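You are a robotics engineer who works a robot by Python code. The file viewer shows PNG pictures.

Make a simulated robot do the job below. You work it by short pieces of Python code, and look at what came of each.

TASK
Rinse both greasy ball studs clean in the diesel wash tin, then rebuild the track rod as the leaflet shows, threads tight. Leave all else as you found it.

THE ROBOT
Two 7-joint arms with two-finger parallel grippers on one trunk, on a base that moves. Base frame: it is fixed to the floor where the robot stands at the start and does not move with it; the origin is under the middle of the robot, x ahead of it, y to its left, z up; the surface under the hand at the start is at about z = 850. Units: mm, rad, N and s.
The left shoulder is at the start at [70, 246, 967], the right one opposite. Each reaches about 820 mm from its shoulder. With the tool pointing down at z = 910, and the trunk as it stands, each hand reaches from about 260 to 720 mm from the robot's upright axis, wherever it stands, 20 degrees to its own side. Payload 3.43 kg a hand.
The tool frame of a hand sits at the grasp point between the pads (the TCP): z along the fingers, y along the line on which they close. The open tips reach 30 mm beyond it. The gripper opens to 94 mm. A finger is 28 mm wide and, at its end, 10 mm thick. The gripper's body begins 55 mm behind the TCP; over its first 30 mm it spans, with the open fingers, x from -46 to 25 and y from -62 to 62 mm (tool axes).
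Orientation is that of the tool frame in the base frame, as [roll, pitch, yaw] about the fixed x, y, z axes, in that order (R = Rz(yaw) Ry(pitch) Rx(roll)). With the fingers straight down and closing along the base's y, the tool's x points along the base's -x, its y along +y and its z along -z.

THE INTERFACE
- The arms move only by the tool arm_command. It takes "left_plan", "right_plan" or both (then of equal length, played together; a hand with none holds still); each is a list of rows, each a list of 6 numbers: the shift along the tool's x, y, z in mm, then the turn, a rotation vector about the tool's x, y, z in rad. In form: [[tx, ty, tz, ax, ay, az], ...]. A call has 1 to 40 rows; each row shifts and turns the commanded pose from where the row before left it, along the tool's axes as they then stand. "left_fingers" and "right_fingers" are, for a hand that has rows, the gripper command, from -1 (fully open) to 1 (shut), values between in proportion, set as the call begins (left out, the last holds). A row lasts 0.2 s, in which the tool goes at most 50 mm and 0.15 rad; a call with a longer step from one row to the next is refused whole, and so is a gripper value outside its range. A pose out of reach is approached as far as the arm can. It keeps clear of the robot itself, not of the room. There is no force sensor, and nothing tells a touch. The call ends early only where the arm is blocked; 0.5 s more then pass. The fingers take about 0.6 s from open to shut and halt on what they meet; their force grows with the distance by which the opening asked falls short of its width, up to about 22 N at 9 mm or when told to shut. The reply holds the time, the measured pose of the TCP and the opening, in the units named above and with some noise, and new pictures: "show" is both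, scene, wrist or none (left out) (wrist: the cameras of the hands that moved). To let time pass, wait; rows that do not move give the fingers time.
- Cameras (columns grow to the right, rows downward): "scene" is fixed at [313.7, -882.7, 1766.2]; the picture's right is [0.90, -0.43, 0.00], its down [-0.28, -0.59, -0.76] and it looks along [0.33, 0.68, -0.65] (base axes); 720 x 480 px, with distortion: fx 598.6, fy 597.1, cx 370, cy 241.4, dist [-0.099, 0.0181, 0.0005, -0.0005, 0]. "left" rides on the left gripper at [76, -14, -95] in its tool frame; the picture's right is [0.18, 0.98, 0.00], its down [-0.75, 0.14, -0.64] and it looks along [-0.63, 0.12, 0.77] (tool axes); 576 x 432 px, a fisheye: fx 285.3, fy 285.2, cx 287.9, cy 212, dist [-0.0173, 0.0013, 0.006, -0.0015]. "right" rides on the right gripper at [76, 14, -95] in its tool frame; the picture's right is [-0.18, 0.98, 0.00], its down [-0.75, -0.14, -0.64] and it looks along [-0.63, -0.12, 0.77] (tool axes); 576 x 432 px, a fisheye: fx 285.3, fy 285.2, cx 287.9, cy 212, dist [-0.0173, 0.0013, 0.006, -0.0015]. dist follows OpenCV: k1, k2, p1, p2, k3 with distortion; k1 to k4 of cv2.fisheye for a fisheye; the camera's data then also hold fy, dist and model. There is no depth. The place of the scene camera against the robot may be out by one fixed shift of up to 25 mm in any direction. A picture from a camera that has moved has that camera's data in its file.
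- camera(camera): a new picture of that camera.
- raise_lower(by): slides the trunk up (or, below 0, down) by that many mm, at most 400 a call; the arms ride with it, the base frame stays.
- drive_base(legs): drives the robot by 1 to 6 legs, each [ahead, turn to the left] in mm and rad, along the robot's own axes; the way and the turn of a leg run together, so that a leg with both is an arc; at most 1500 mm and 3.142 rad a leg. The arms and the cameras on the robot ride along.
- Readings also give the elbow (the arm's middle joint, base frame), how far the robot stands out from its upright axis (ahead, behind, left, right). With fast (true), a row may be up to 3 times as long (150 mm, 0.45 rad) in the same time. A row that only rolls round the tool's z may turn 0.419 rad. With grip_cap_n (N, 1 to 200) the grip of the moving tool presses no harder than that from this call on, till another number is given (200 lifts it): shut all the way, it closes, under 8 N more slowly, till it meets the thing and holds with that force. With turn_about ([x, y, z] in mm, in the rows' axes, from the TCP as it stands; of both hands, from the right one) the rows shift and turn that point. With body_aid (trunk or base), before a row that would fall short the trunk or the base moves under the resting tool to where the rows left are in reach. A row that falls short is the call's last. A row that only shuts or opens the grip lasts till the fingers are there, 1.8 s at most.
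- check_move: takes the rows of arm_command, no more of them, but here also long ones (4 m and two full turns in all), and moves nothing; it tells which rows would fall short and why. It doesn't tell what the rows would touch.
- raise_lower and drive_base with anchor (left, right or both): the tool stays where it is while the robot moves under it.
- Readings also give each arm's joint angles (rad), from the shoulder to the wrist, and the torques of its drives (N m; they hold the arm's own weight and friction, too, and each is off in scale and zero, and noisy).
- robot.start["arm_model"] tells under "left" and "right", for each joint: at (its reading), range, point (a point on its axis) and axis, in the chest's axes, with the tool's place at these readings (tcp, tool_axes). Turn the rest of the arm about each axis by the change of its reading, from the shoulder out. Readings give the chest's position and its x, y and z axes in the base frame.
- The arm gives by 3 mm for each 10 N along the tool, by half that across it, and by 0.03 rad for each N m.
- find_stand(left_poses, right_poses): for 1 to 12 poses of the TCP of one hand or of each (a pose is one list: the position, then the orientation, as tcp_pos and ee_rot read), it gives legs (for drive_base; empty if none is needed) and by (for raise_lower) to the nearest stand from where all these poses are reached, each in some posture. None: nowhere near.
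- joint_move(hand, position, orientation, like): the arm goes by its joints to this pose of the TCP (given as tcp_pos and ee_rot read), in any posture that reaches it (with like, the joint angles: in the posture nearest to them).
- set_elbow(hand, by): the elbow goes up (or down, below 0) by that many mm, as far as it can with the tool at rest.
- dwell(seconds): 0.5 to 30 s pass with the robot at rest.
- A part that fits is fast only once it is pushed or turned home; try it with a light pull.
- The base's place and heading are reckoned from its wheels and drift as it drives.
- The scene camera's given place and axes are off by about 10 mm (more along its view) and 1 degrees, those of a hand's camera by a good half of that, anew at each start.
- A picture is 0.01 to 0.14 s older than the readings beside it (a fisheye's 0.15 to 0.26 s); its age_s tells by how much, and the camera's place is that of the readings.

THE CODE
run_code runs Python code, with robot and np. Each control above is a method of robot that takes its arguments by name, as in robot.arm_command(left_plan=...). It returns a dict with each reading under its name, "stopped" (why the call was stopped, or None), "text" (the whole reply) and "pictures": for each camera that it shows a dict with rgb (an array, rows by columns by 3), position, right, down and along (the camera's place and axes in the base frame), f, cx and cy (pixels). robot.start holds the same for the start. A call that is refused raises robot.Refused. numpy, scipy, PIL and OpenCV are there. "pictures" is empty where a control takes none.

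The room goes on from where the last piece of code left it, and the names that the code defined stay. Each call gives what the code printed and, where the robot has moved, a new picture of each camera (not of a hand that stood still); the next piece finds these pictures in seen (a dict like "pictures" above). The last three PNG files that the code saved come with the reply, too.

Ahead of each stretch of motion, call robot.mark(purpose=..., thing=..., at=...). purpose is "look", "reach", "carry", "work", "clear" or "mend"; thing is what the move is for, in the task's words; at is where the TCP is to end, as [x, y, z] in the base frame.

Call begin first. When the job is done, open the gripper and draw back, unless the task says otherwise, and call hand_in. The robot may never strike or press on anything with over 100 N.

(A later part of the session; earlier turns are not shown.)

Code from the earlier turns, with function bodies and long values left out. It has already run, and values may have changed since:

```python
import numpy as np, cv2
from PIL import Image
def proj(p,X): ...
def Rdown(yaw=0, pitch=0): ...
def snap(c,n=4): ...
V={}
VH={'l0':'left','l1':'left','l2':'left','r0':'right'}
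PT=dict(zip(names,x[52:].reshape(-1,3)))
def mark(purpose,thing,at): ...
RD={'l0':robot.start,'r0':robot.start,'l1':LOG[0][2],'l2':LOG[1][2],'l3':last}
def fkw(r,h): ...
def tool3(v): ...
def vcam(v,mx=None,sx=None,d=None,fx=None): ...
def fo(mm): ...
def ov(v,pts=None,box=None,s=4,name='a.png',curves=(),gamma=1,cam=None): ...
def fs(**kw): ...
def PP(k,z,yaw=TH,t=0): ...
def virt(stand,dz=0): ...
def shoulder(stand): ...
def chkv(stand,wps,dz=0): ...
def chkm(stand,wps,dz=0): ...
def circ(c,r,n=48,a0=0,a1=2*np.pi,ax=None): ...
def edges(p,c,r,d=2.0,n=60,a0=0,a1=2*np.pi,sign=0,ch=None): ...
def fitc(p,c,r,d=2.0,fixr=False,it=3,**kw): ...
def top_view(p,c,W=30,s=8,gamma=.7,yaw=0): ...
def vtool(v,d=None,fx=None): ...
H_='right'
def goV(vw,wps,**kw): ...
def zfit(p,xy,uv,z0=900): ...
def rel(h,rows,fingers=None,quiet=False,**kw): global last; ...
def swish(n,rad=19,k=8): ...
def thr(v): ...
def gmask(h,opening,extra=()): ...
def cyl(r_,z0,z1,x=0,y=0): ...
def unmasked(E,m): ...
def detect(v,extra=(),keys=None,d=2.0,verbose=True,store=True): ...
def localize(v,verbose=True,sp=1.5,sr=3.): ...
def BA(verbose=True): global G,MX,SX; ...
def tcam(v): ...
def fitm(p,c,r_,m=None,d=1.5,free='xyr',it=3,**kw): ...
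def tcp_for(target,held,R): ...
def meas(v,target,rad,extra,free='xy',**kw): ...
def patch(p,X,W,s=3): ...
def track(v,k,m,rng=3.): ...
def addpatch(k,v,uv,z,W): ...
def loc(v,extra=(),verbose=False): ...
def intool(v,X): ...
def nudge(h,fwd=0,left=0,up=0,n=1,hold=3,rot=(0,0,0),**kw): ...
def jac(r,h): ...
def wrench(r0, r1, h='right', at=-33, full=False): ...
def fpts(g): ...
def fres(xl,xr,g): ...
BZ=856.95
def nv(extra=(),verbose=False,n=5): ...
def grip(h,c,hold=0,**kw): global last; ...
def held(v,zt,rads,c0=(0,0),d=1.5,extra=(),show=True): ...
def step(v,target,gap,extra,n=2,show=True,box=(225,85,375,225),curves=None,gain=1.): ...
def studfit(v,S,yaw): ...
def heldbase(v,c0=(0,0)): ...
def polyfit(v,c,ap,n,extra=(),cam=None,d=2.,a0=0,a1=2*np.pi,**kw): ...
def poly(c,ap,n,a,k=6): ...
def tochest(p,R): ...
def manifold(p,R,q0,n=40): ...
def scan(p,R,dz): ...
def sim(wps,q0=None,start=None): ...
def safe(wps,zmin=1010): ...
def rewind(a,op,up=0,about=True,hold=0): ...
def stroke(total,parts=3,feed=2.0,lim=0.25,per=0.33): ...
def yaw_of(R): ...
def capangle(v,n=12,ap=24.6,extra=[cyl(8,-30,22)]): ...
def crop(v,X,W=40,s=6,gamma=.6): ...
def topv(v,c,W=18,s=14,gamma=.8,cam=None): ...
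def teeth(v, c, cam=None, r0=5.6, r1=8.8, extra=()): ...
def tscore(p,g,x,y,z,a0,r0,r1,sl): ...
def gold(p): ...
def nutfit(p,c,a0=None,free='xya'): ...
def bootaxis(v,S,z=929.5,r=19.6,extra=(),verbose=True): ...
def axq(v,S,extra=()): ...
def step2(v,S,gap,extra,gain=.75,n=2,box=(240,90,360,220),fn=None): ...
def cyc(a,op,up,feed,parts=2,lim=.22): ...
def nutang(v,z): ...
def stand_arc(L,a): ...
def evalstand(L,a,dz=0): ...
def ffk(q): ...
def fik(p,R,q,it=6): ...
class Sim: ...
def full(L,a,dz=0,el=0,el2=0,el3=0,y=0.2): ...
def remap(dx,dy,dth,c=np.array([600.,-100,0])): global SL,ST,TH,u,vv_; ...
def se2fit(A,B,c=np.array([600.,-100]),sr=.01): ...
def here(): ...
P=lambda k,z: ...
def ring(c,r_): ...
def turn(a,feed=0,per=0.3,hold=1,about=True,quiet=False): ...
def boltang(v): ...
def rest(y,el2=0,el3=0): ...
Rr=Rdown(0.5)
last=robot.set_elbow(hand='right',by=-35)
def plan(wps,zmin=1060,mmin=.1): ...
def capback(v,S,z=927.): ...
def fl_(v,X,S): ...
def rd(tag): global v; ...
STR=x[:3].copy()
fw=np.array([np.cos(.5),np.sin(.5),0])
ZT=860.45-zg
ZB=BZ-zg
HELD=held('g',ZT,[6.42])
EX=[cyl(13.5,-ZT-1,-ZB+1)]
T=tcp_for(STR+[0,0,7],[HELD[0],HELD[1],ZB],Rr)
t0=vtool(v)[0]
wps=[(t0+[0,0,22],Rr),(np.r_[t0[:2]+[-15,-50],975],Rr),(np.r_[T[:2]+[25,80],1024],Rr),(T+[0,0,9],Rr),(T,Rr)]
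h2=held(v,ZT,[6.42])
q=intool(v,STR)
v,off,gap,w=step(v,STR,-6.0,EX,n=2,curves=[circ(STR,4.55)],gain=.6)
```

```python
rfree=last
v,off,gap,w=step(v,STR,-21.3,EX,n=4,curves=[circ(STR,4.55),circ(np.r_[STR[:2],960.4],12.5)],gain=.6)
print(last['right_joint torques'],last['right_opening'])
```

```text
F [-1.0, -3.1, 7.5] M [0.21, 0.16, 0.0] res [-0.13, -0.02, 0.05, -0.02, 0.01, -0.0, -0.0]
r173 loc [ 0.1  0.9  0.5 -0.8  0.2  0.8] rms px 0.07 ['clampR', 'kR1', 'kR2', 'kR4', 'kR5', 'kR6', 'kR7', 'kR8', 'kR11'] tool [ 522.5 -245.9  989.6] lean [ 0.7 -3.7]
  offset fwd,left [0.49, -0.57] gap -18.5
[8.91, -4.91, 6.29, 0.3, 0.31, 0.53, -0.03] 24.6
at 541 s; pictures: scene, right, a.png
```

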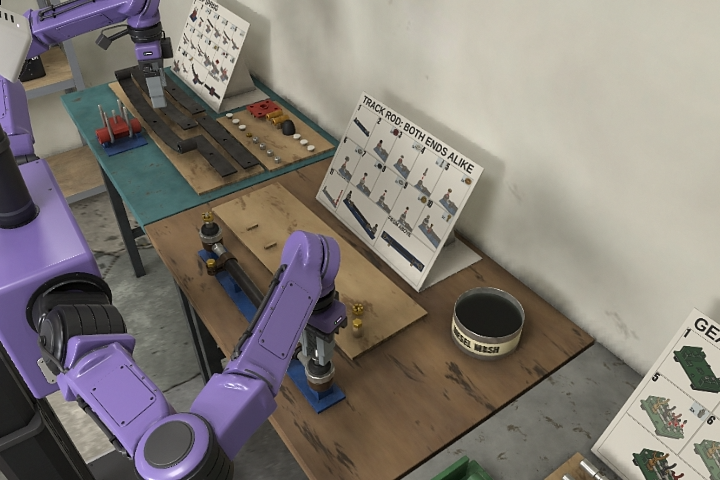

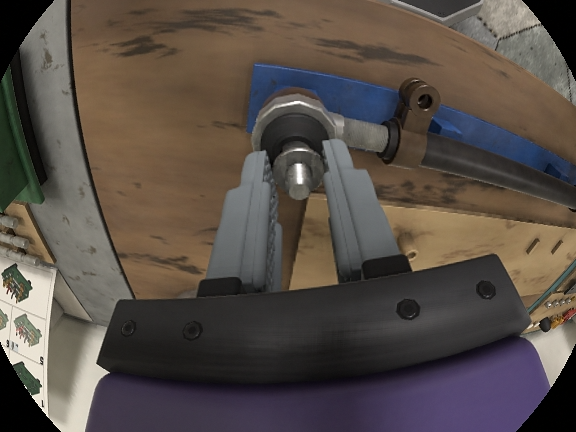

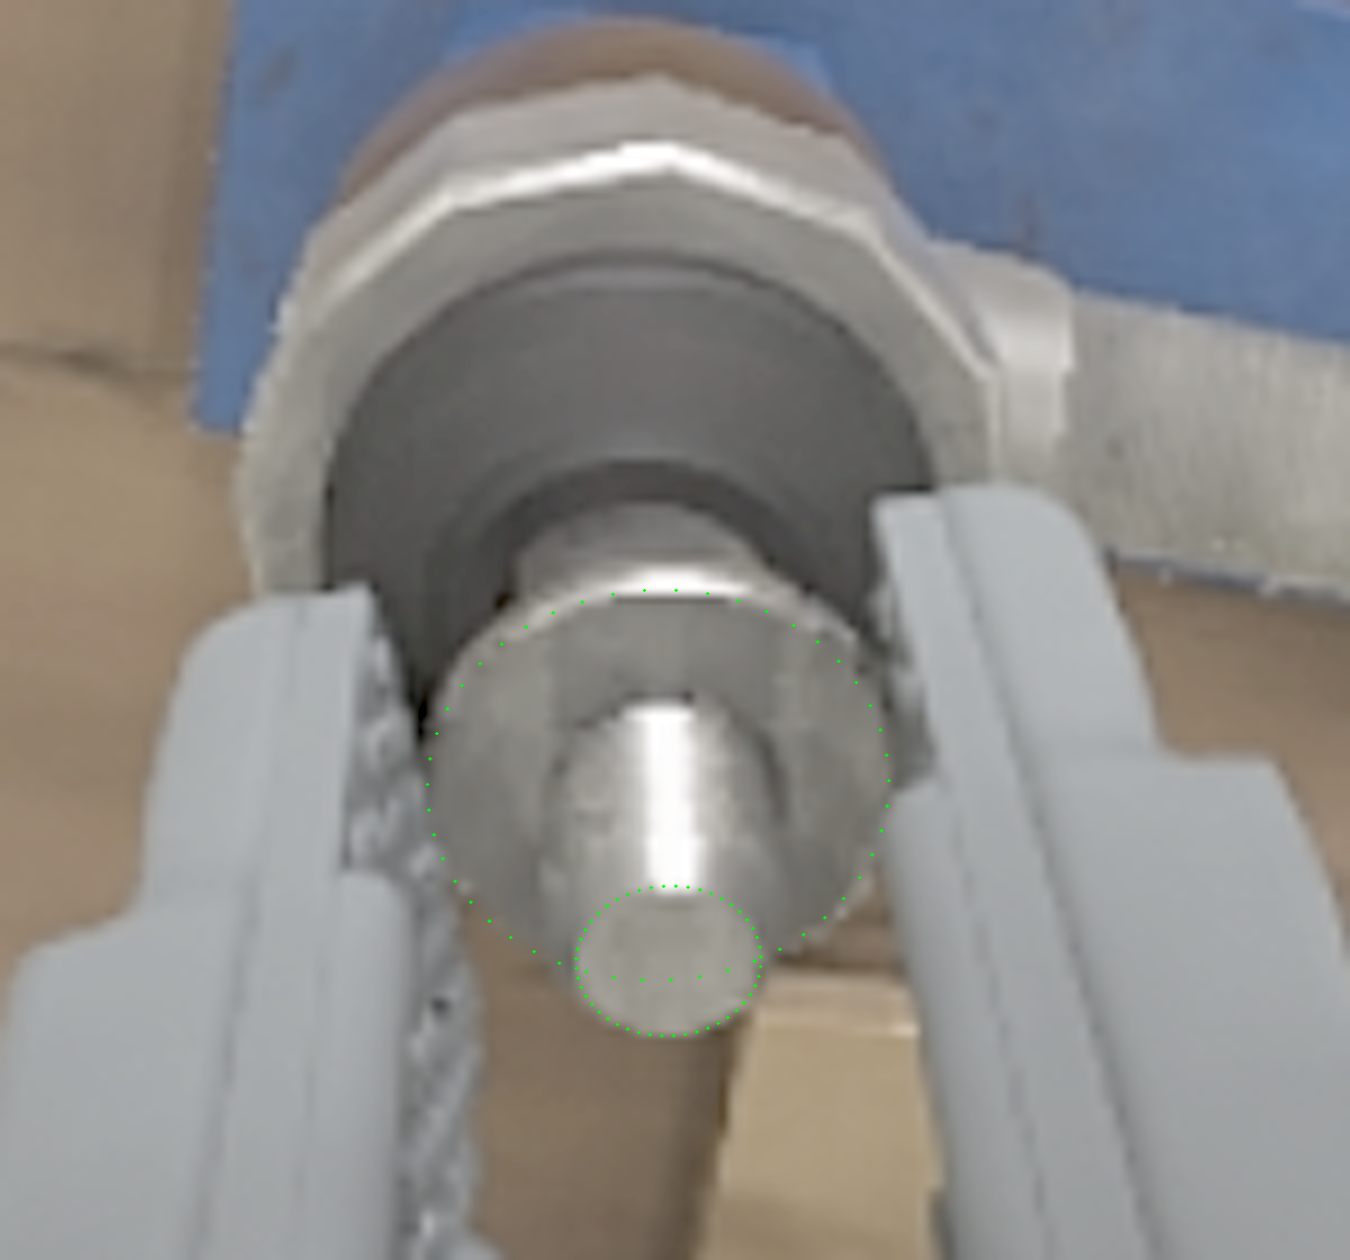

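```python
mark('clear','washer (right end)',[523,-246,1003])
rel(H_,[[0,0,-2,0,0,0]]+[[0]*6]+[[0,0,-6,0,0,0]]*2+[[0]*6]*3,fingers=fo(37))
v=nv()
x,e,E=fitm(vcam(v),STR,4.55,None,d=1.5,free='xyr'); print(v,'stud top',x.round(2),e,len(E))
m=gmask(H_,last['right_opening'])
xw,e,E=fitm(vcam(v),np.r_[STR[:2],960.4],12.5,m,d=1.5,free='xyr'); print('washer',xw.round(2),e,len(E))
ov(v,{},(225,75,375,225),7,gamma=.55,curves=[circ(x[:3],x[3]),circ(xw[:3],xw[3])])
ims=[]
for vv in ['r111','r112','r137','r136','r138','r167']:
    if vv in V:
        try:
            uv=proj(vcam(vv),np.r_[PT['nutR'][:2],872.]).ravel(); print(vv,uv.round(),vtool(vv)[0].round())
            if 20<uv[0]<556 and 20<uv[1]<300: ims.append(crop(vv,np.r_[PT['nutR'][:2],872.],30,6)); nutfit(vcam(vv),np.r_[PT['nutR'][:2],872.])
        except Exception as ex: print(vv,ex)
Image.fromarray(np.hstack(ims)).save('b.png')
```

```text
t 542.4 pos [525.6, -244.4, 1001.4] rot [-3.138, -0.001, -2.642] open 37.0 q7 1.016 tau [11.14, -5.26, 8.29, -0.79, 0.02, -0.05, -0.01]
r174 loc [-0.7  0.3  0.7  1.   0.7 -0.1] rms px 0.08 ['clampR', 'kR1', 'kR2', 'kR4', 'kR5', 'kR6', 'kR8', 'kR11'] tool [ 524.6 -244.7 1001.7] lean [ 0.5 -2.7]
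r174 stud top [ 523.7 -246.2  976.     4.6] 0.10195658555747489 55
washer [ 523.1 -245.9  960.4   13.2] 0.16970687182479338 47
r111 [95. 89.] [681.  17. 912.]
 nut [666.571, -99.392, 0.472] ncc 0.91
r112 [ 72. 100.] [681.  18. 894.]
 nut [666.223, -99.169, 0.472] ncc 0.90
r137 [394.  52.] [ 736. -126.  914.]
 nut [666.763, -100.371, 0.47] ncc 0.82
r136 [379. 292.] [ 521. -247.  952.]
 nut [668.342, -100.111, 0.328] ncc 0.03
r138 [412.  59.] [ 736. -126.  895.]
 nut [667.27, -100.66, 0.471] ncc 0.84
r167 [373. 272.] [ 523. -246.  981.]
 nut [667.417, -100.326, 0.583] ncc 0.21
at 542 s; pictures: scene, right, a.png
```

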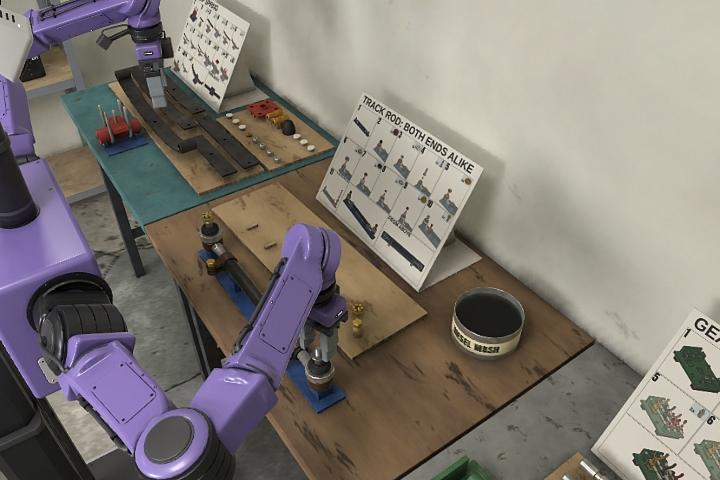

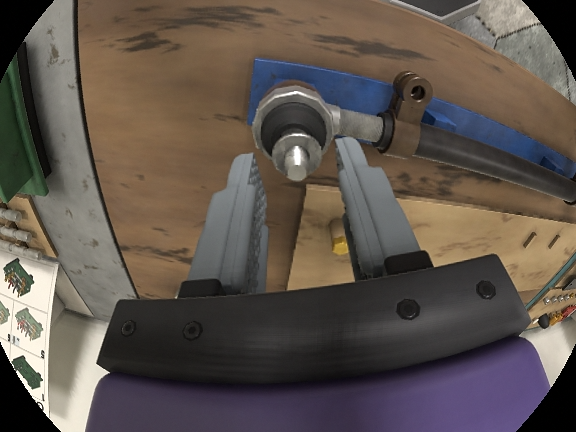

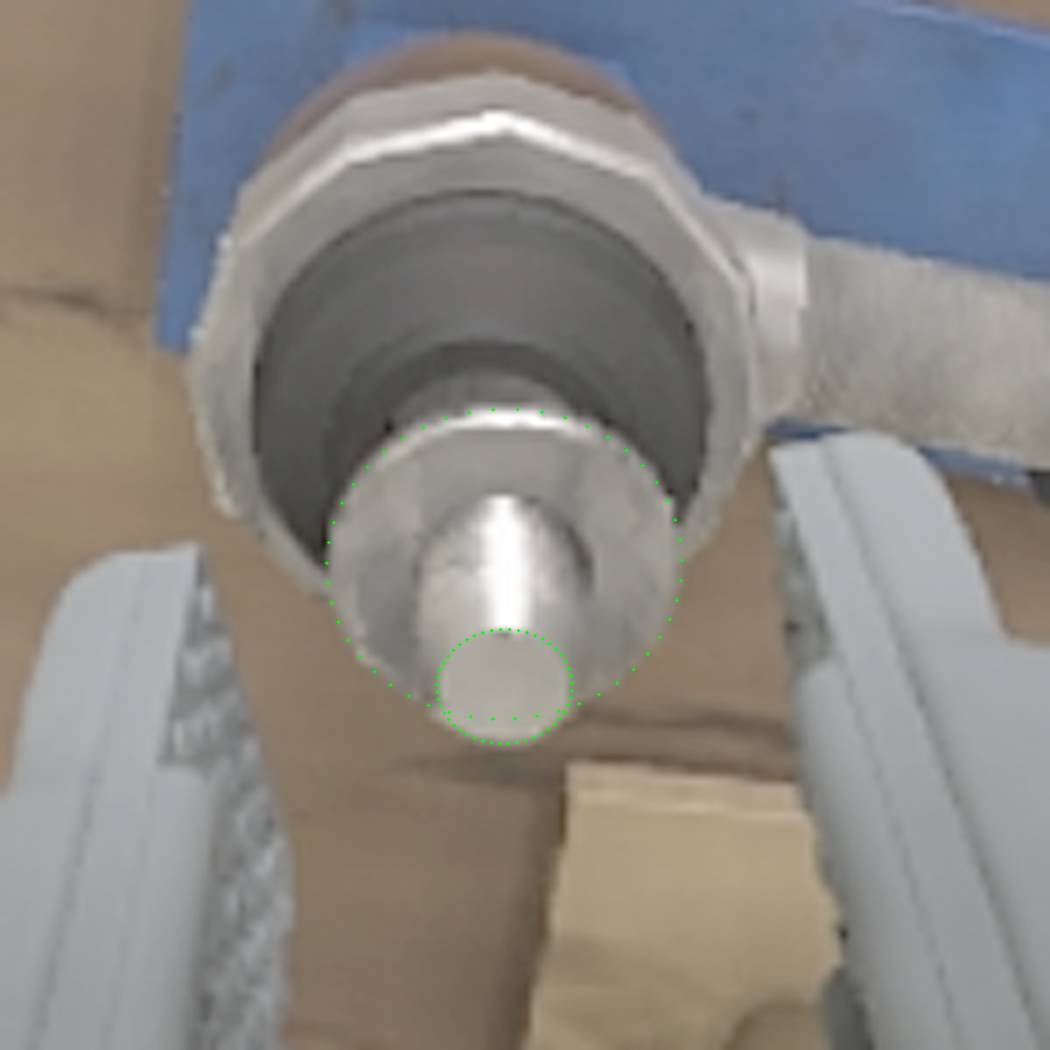

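```python
STR=np.array([523.65,-246.2,976.])
PT['nutR']=np.array([666.7,-99.8,872.])
Rn=Rdown(.47)
t0=vtool(v)[0]
wps=[(t0+fw*30+[0,0,6],Rr),(np.r_[PT['nutR'][:2]+[-12,-14],960],Rn),(P('nutR',930),Rn),(P('nutR',907),Rn)]
plan(wps)
mark('reach','castle nut (right end)',P('nutR',891.2))
goV(v,wps,fingers=fo(34),hold=3)
v=nv()
xn=nutfit(vcam(v),PT['nutR']); q=intool(v,np.r_[xn[:2],872.]); print(q, yaw_of(vtool(v)[1]))
ov(v,{'n':np.r_[xn[:2],872.]},(215,60,395,240),6,gamma=.55)
```

```text
every row is in reach | margin 0.38 elbow min 1189 [2.04, 0.65, 0.86, 1.55, -0.76, -1.41, 0.77]
right t 545.2 pos [666.2 -99.  907.3] err [-0.5  0.8  0.3] roterr [3.2 1.6 1.6] open 33.8 q [2.033, 0.66, 0.869, 1.559, -0.771, -1.415, 0.782]
r175 loc [-0.1  0.3  0.5 -0.4 -0.2  0.6] rms px 0.07 ['kR10', 'kR12'] tool [665.6 -99.4 908. ] lean [-0.6  2.1]
 nut [668.038, -99.552, 0.466] ncc 0.84
[  2.   -1.3 -36. ] 0.47098449346023286
at 545 s; pictures: scene, right, a.png
```

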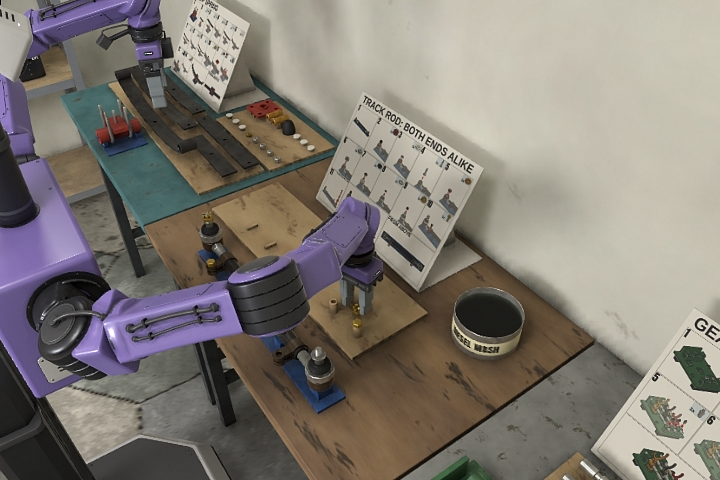

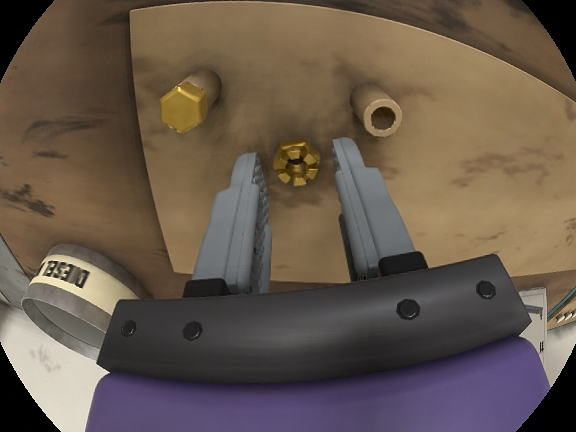

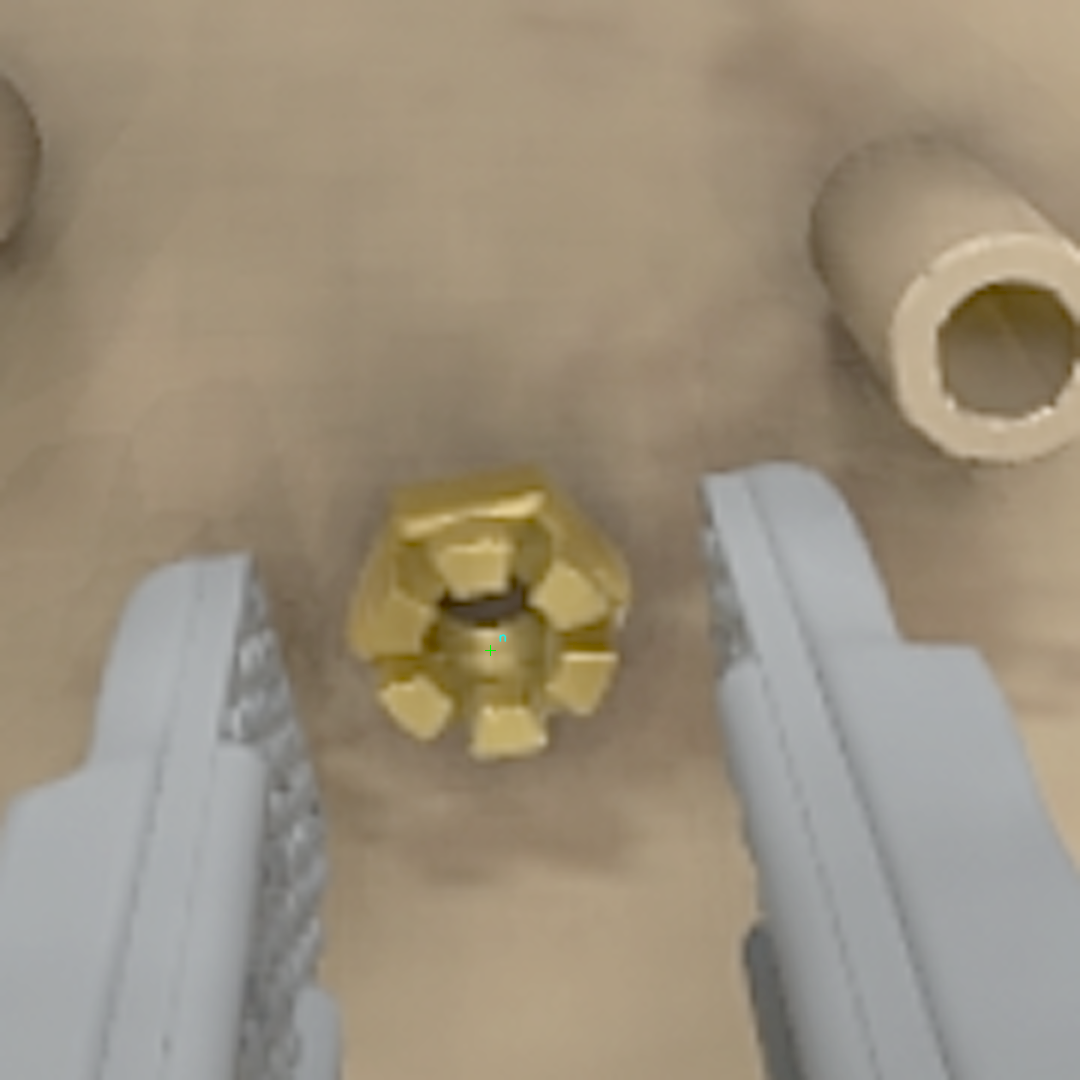

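```python
r0=last
nudge(H_,.75*q[0],.75*q[1],-16.4,n=3)
w=wrench(r0,last)
v=nv()
xn=nutfit(vcam(v),np.r_[xn[:2],872.],a0=xn[2]); q=intool(v,np.r_[xn[:2],872.]); print(q)
assert abs(q[0])<2 and abs(q[1])<1.5
zg=vtool(v)[0][2]
grip(H_,1,hold=1)
ZT=872.0-zg; ZB=BZ-zg
V['g']=snap(H_,5); VH['g']=H_; RD['g']=last
xh=nutfit(tcam('g'),np.r_[q[:2],ZT]); HELD=xh[:2]; print(HELD,ZT,ZB)
ov('g',{'n':np.r_[HELD,ZT]},(215,60,395,240),6,gamma=.55,cam=tcam('g'))
```

```text
t 546.4 pos [666.8, -99.3, 891.1] rot [3.138, 0.0, -2.67] open 33.8 q7 0.778 tau [22.58, 0.08, 8.12, -2.1, 0.04, -0.1, 0.0]
F [5.7, -0.6, -1.1] M [0.17, 1.3, -0.02] res [0.09, -0.34, -0.12, -0.16, 0.04, -0.01, -0.0]
r176 loc [ 0.2  0.1  0.2 -0.2 -0.1  0.3] rms px 0.01 ['kR10', 'kR12'] tool [ 667.2 -100.2  890.7] lean [-0.2  1.4]
 nut [667.46, -99.727, 0.47] ncc 0.85
[  0.4   0.3 -18.7]
open 21.2 [666.9, -99.2, 890.8] None
 nut [0.438, -0.066, 0.001] ncc 0.74
[ 0.4 -0.1] -18.716715292072195 -33.76671529207215
at 547 s; pictures: scene, right, a.png
```

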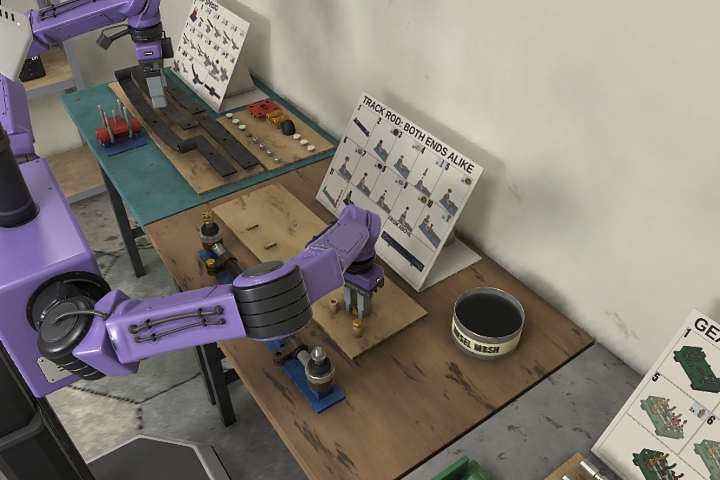

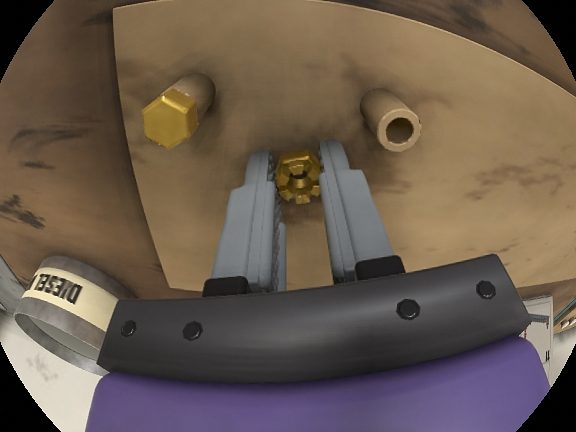

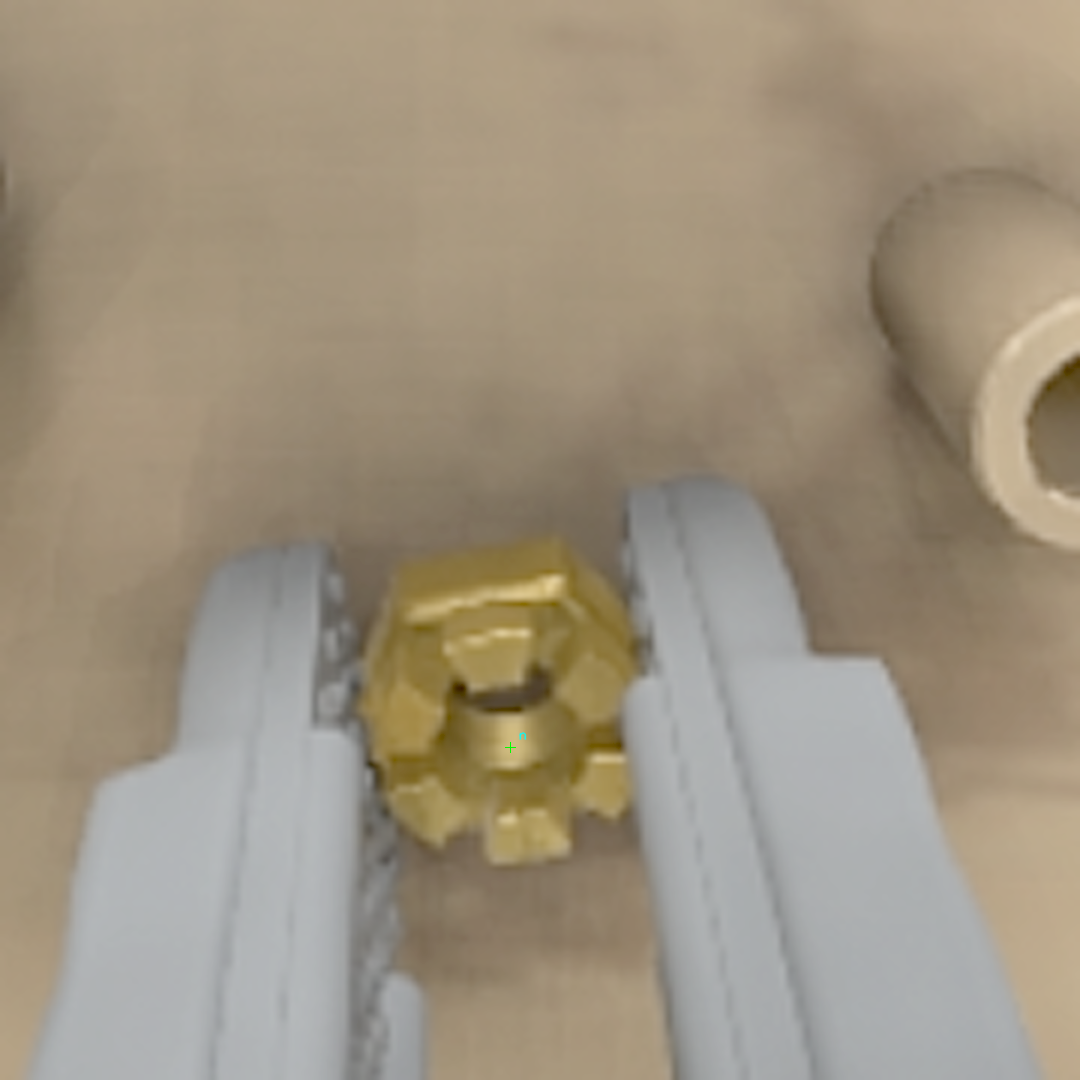

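```python
EX=[cyl(14,-ZT-1,-ZB+1)]
R42=Rdown(4.2)
T=tcp_for(STR+[0,0,24],[HELD[0],HELD[1],ZB],R42); print(T)
t0=vtool(v)[0]
wps=[(t0+[0,0,42],Rn),(np.r_[t0[:2]+[-25,-25],990],Rdown(1.3)),(np.r_[T[:2]+[65,65],1035],Rdown(2.6)),(T+[12,12,10],Rdown(3.9)),(T,R42)]
plan(wps)
mark('carry','castle nut (right end)',T-[0,0,33])
goV(v,wps,hold=3,w=.14)
v=nv(EX)
xh=nutfit(tcam(v),np.r_[HELD,ZT],a0=0.0)
x,q,E=meas(v,STR,4.55,EX,d=1.5); print('offset',q[:2]-HELD,'gap',ZB-q[2])
ov(v,{},(225,85,375,225),7,gamma=.55,curves=[circ(x[:3],4.55)])
```

```text
[ 523.9 -245.9 1033.8]
every row is in reach | margin 0.37 elbow min 1139 [1.99, 1.47, 1.46, 2.14, -0.54, -2.28, -2.52]
right t 554.5 pos [ 524.2 -246.5 1033.3] err [ 0.3 -0.6 -0.5] roterr [ 1.9 -0.6  0.6] open 21.2 q [2.093, 1.468, 1.36, 2.135, -0.545, -2.257, -2.55]
r177 loc [ 0.1 -1.  -0.3 -2.5  1.1 -0.5] rms px 0.31 ['clampR', 'kR4', 'kR5', 'kR8', 'kR9', 'kR10', 'kR11', 'kR12'] tool [ 524.1 -247.  1033.2] lean [0.4 0.4]
 nut [1.115, -0.318, 0.006] ncc 0.58
world [522.32, -245.07, 976.0, 4.55] e 0.06 4 in tool (fwd,left,up) [-0.8, -2.52, -57.25]
offset [-1.2 -2.5] gap 23.48044363204511
at 554 s; pictures: scene, right, a.png
```

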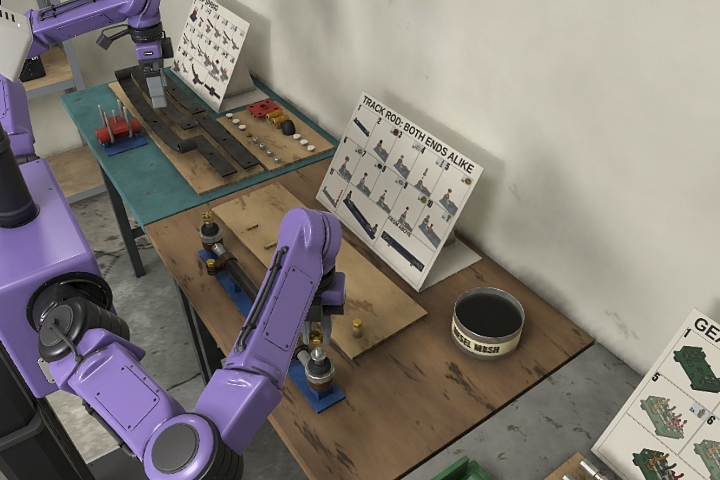

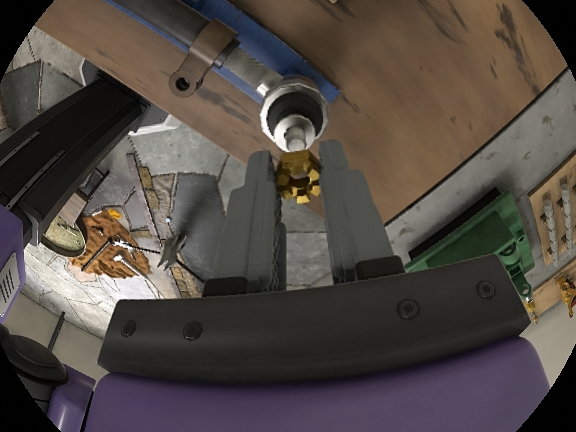

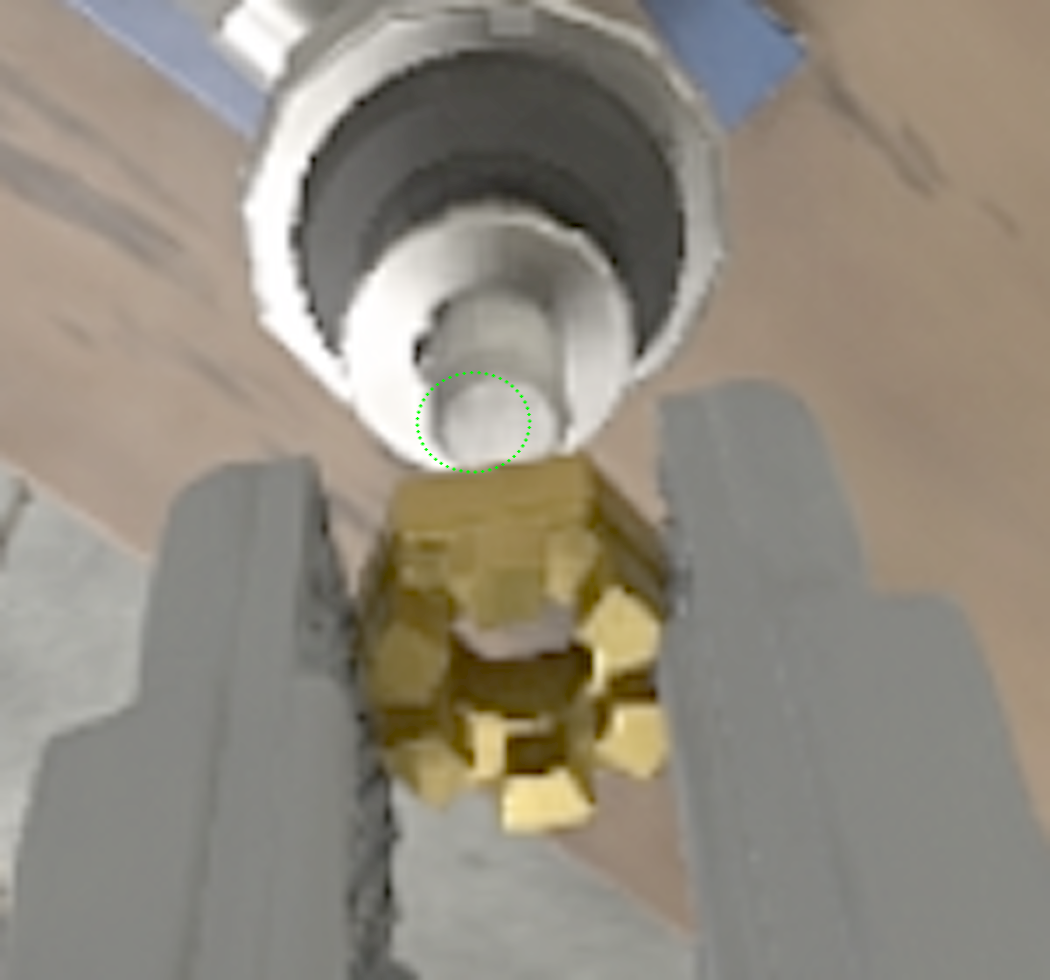

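```python
q=intool(v,STR); print('offset',q[:2]-HELD,'gap',ZB-q[2])
a=ov(v,{},(255,95,345,215),9,None,gamma=1.3,curves=[circ(STR,4.55),circ(np.r_[STR[:2],974.5],6.0),circ(np.r_[STR[:2],960.4],12.5)])
b=ov(v,{},(255,95,345,215),9,None,gamma=1.3)
Image.fromarray(np.hstack([a,b])).save('a.png')
cv_=[circ(np.r_[HELD,ZT],6.4),circ(np.r_[HELD,ZT],10.8)]
a=ov('g',{},(265,140,335,215),11,None,gamma=.6,cam=tcam('g'),curves=cv_)
b=ov(v,{},(265,140,335,215),11,None,gamma=.6,cam=tcam(v),curves=cv_)
Image.fromarray(np.hstack([a,b])).save('b.png')
```

```text
offset [-0.9 -0.7] gap 23.480481116119044
at 554 s; pictures: a.png, b.png
```

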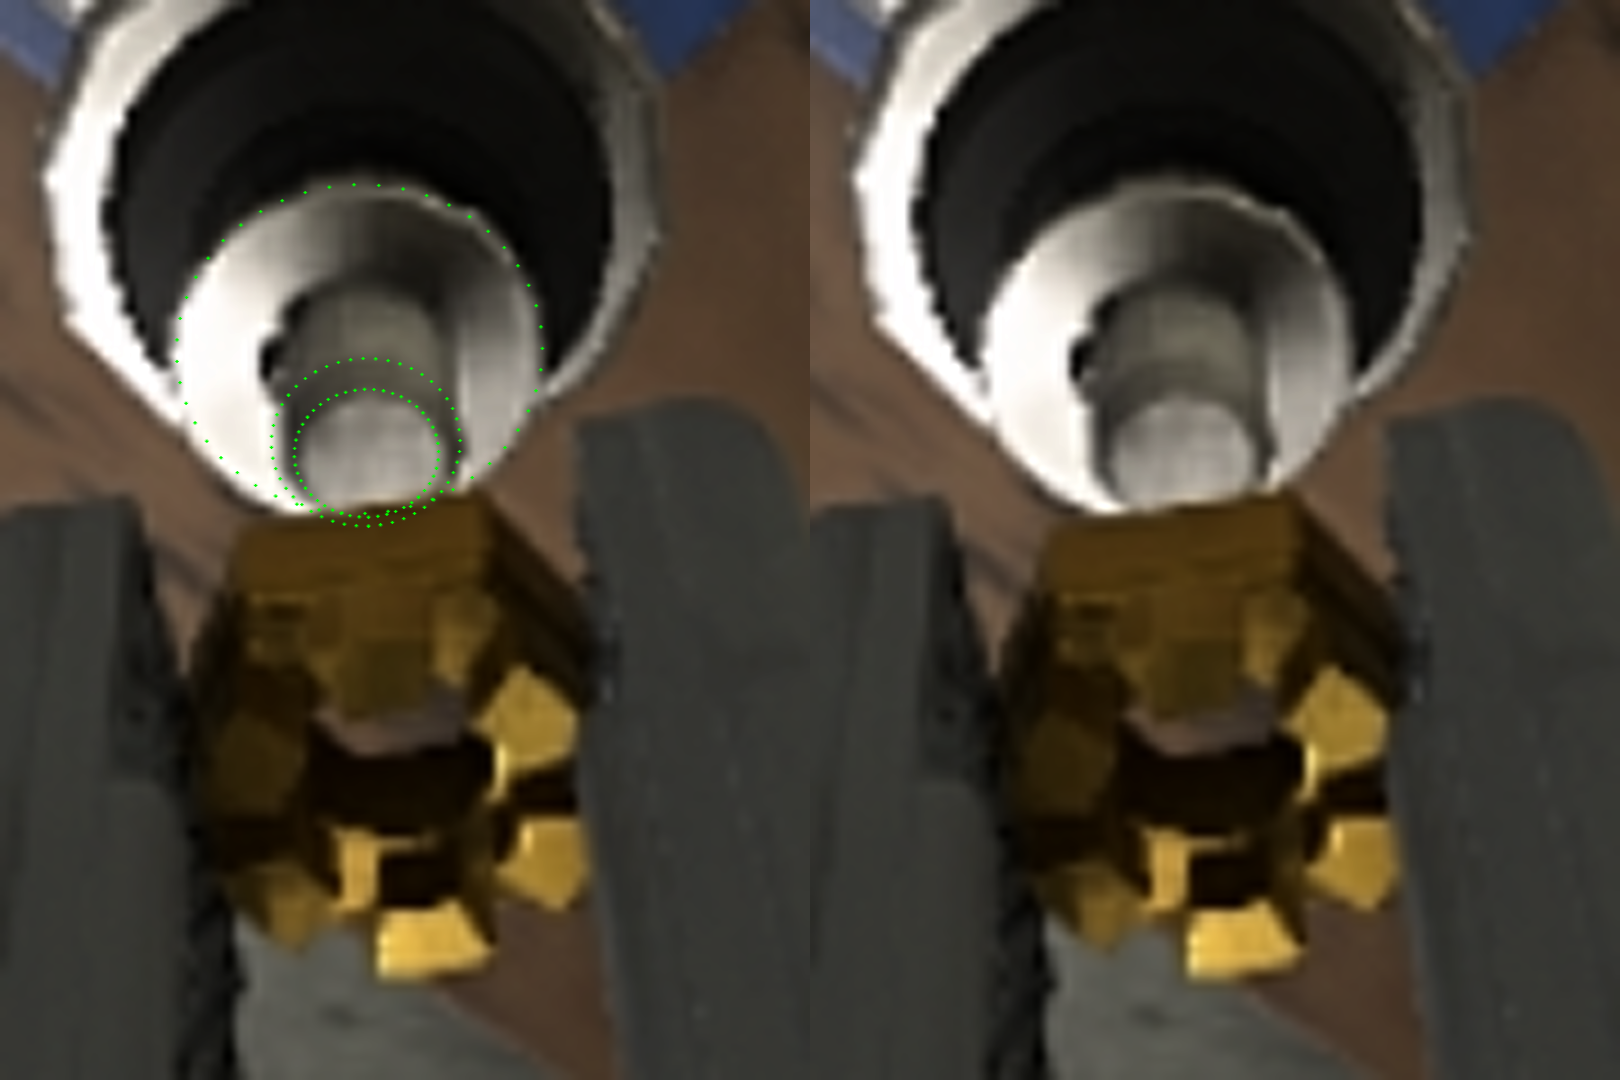

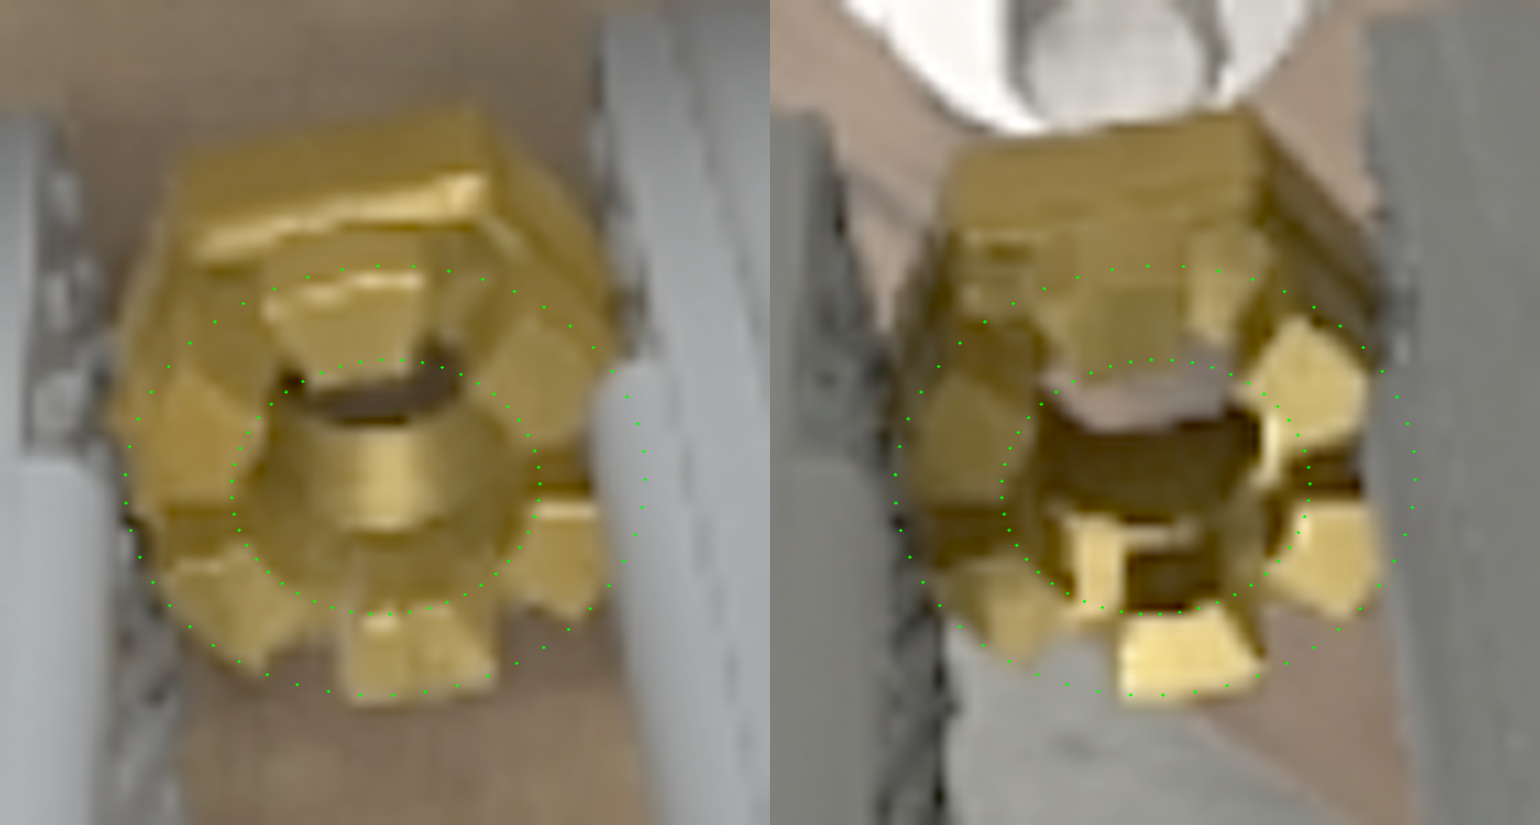

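```python
SN=STR+0.3*np.array([np.cos(4.2),np.sin(4.2),0])
cvs=[circ(np.r_[STR[:2],960.4],12.5)]
v,off,gap,w=step(v,SN,1.0,EX,n=3,curves=cvs,gain=.7)
```

```text
F [-0.9, 0.5, 0.4] M [0.08, 0.07, 0.03] res [0.37, 0.01, -0.17, 0.01, -0.0, 0.0, -0.0]
r178 loc [-0.1 -0.2  0.2  0.2  0.7  1. ] rms px 0.31 ['clampR', 'kR4', 'kR5', 'kR8', 'kR9', 'kR11', 'kR12'] tool [ 524.  -247.  1010.7] lean [1.4 3.3]
  offset fwd,left [-0.56, -0.68] gap 1.0
at 556 s; pictures: scene, right, a.png
```

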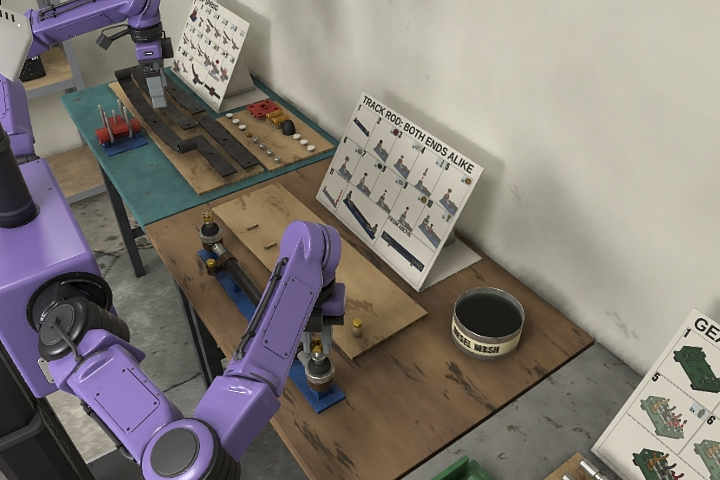

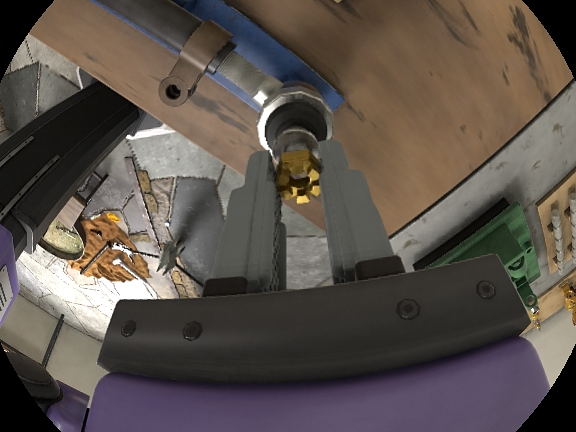

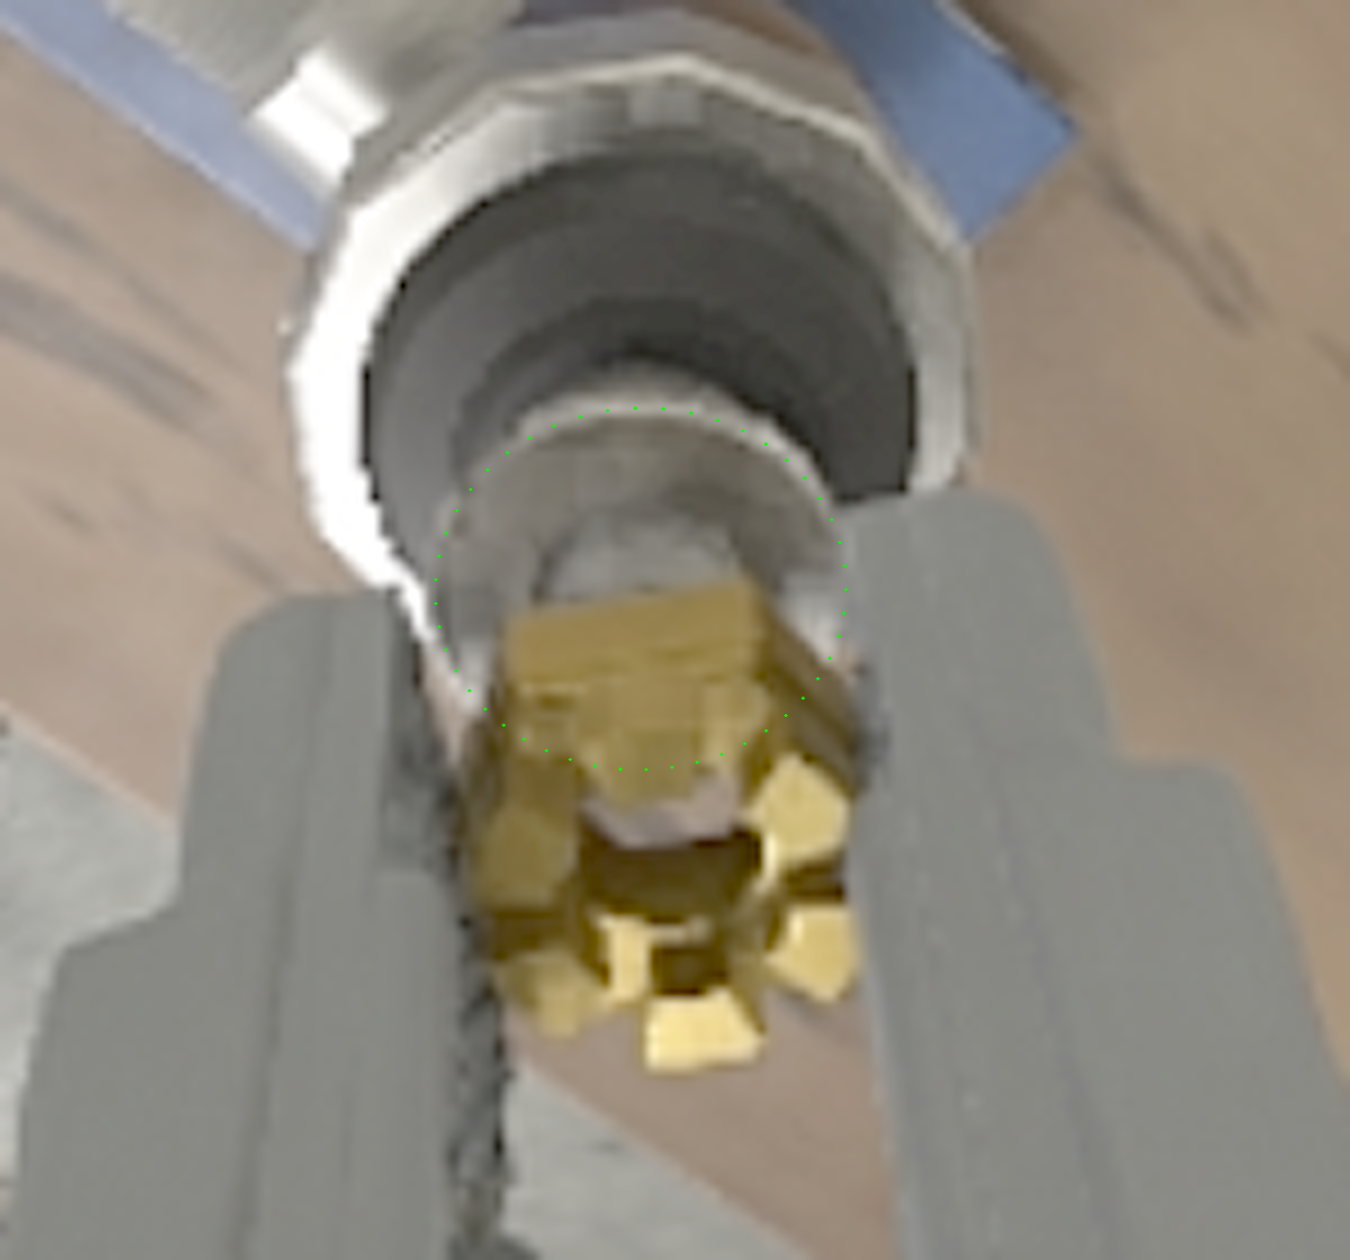

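```python
rfree=last
v,off,gap,w=step(v,SN,-4.5,EX,n=2,curves=cvs,gain=.8)
```

```text
F [-0.2, 0.6, 0.2] M [-0.09, 0.02, 0.01] res [0.07, -0.0, -0.03, -0.01, 0.0, 0.0, -0.0]
r179 loc [-0.1  0.2  0.2  0.2 -0.3  1.6] rms px 0.64 ['clampR', 'kR4', 'kR5', 'kR8', 'kR9', 'kR11', 'kR12'] tool [ 524.5 -246.  1005.6] lean [2.7 3.8]
  offset fwd,left [0.59, -0.57] gap -4.2
at 557 s; pictures: scene, right, a.png
```

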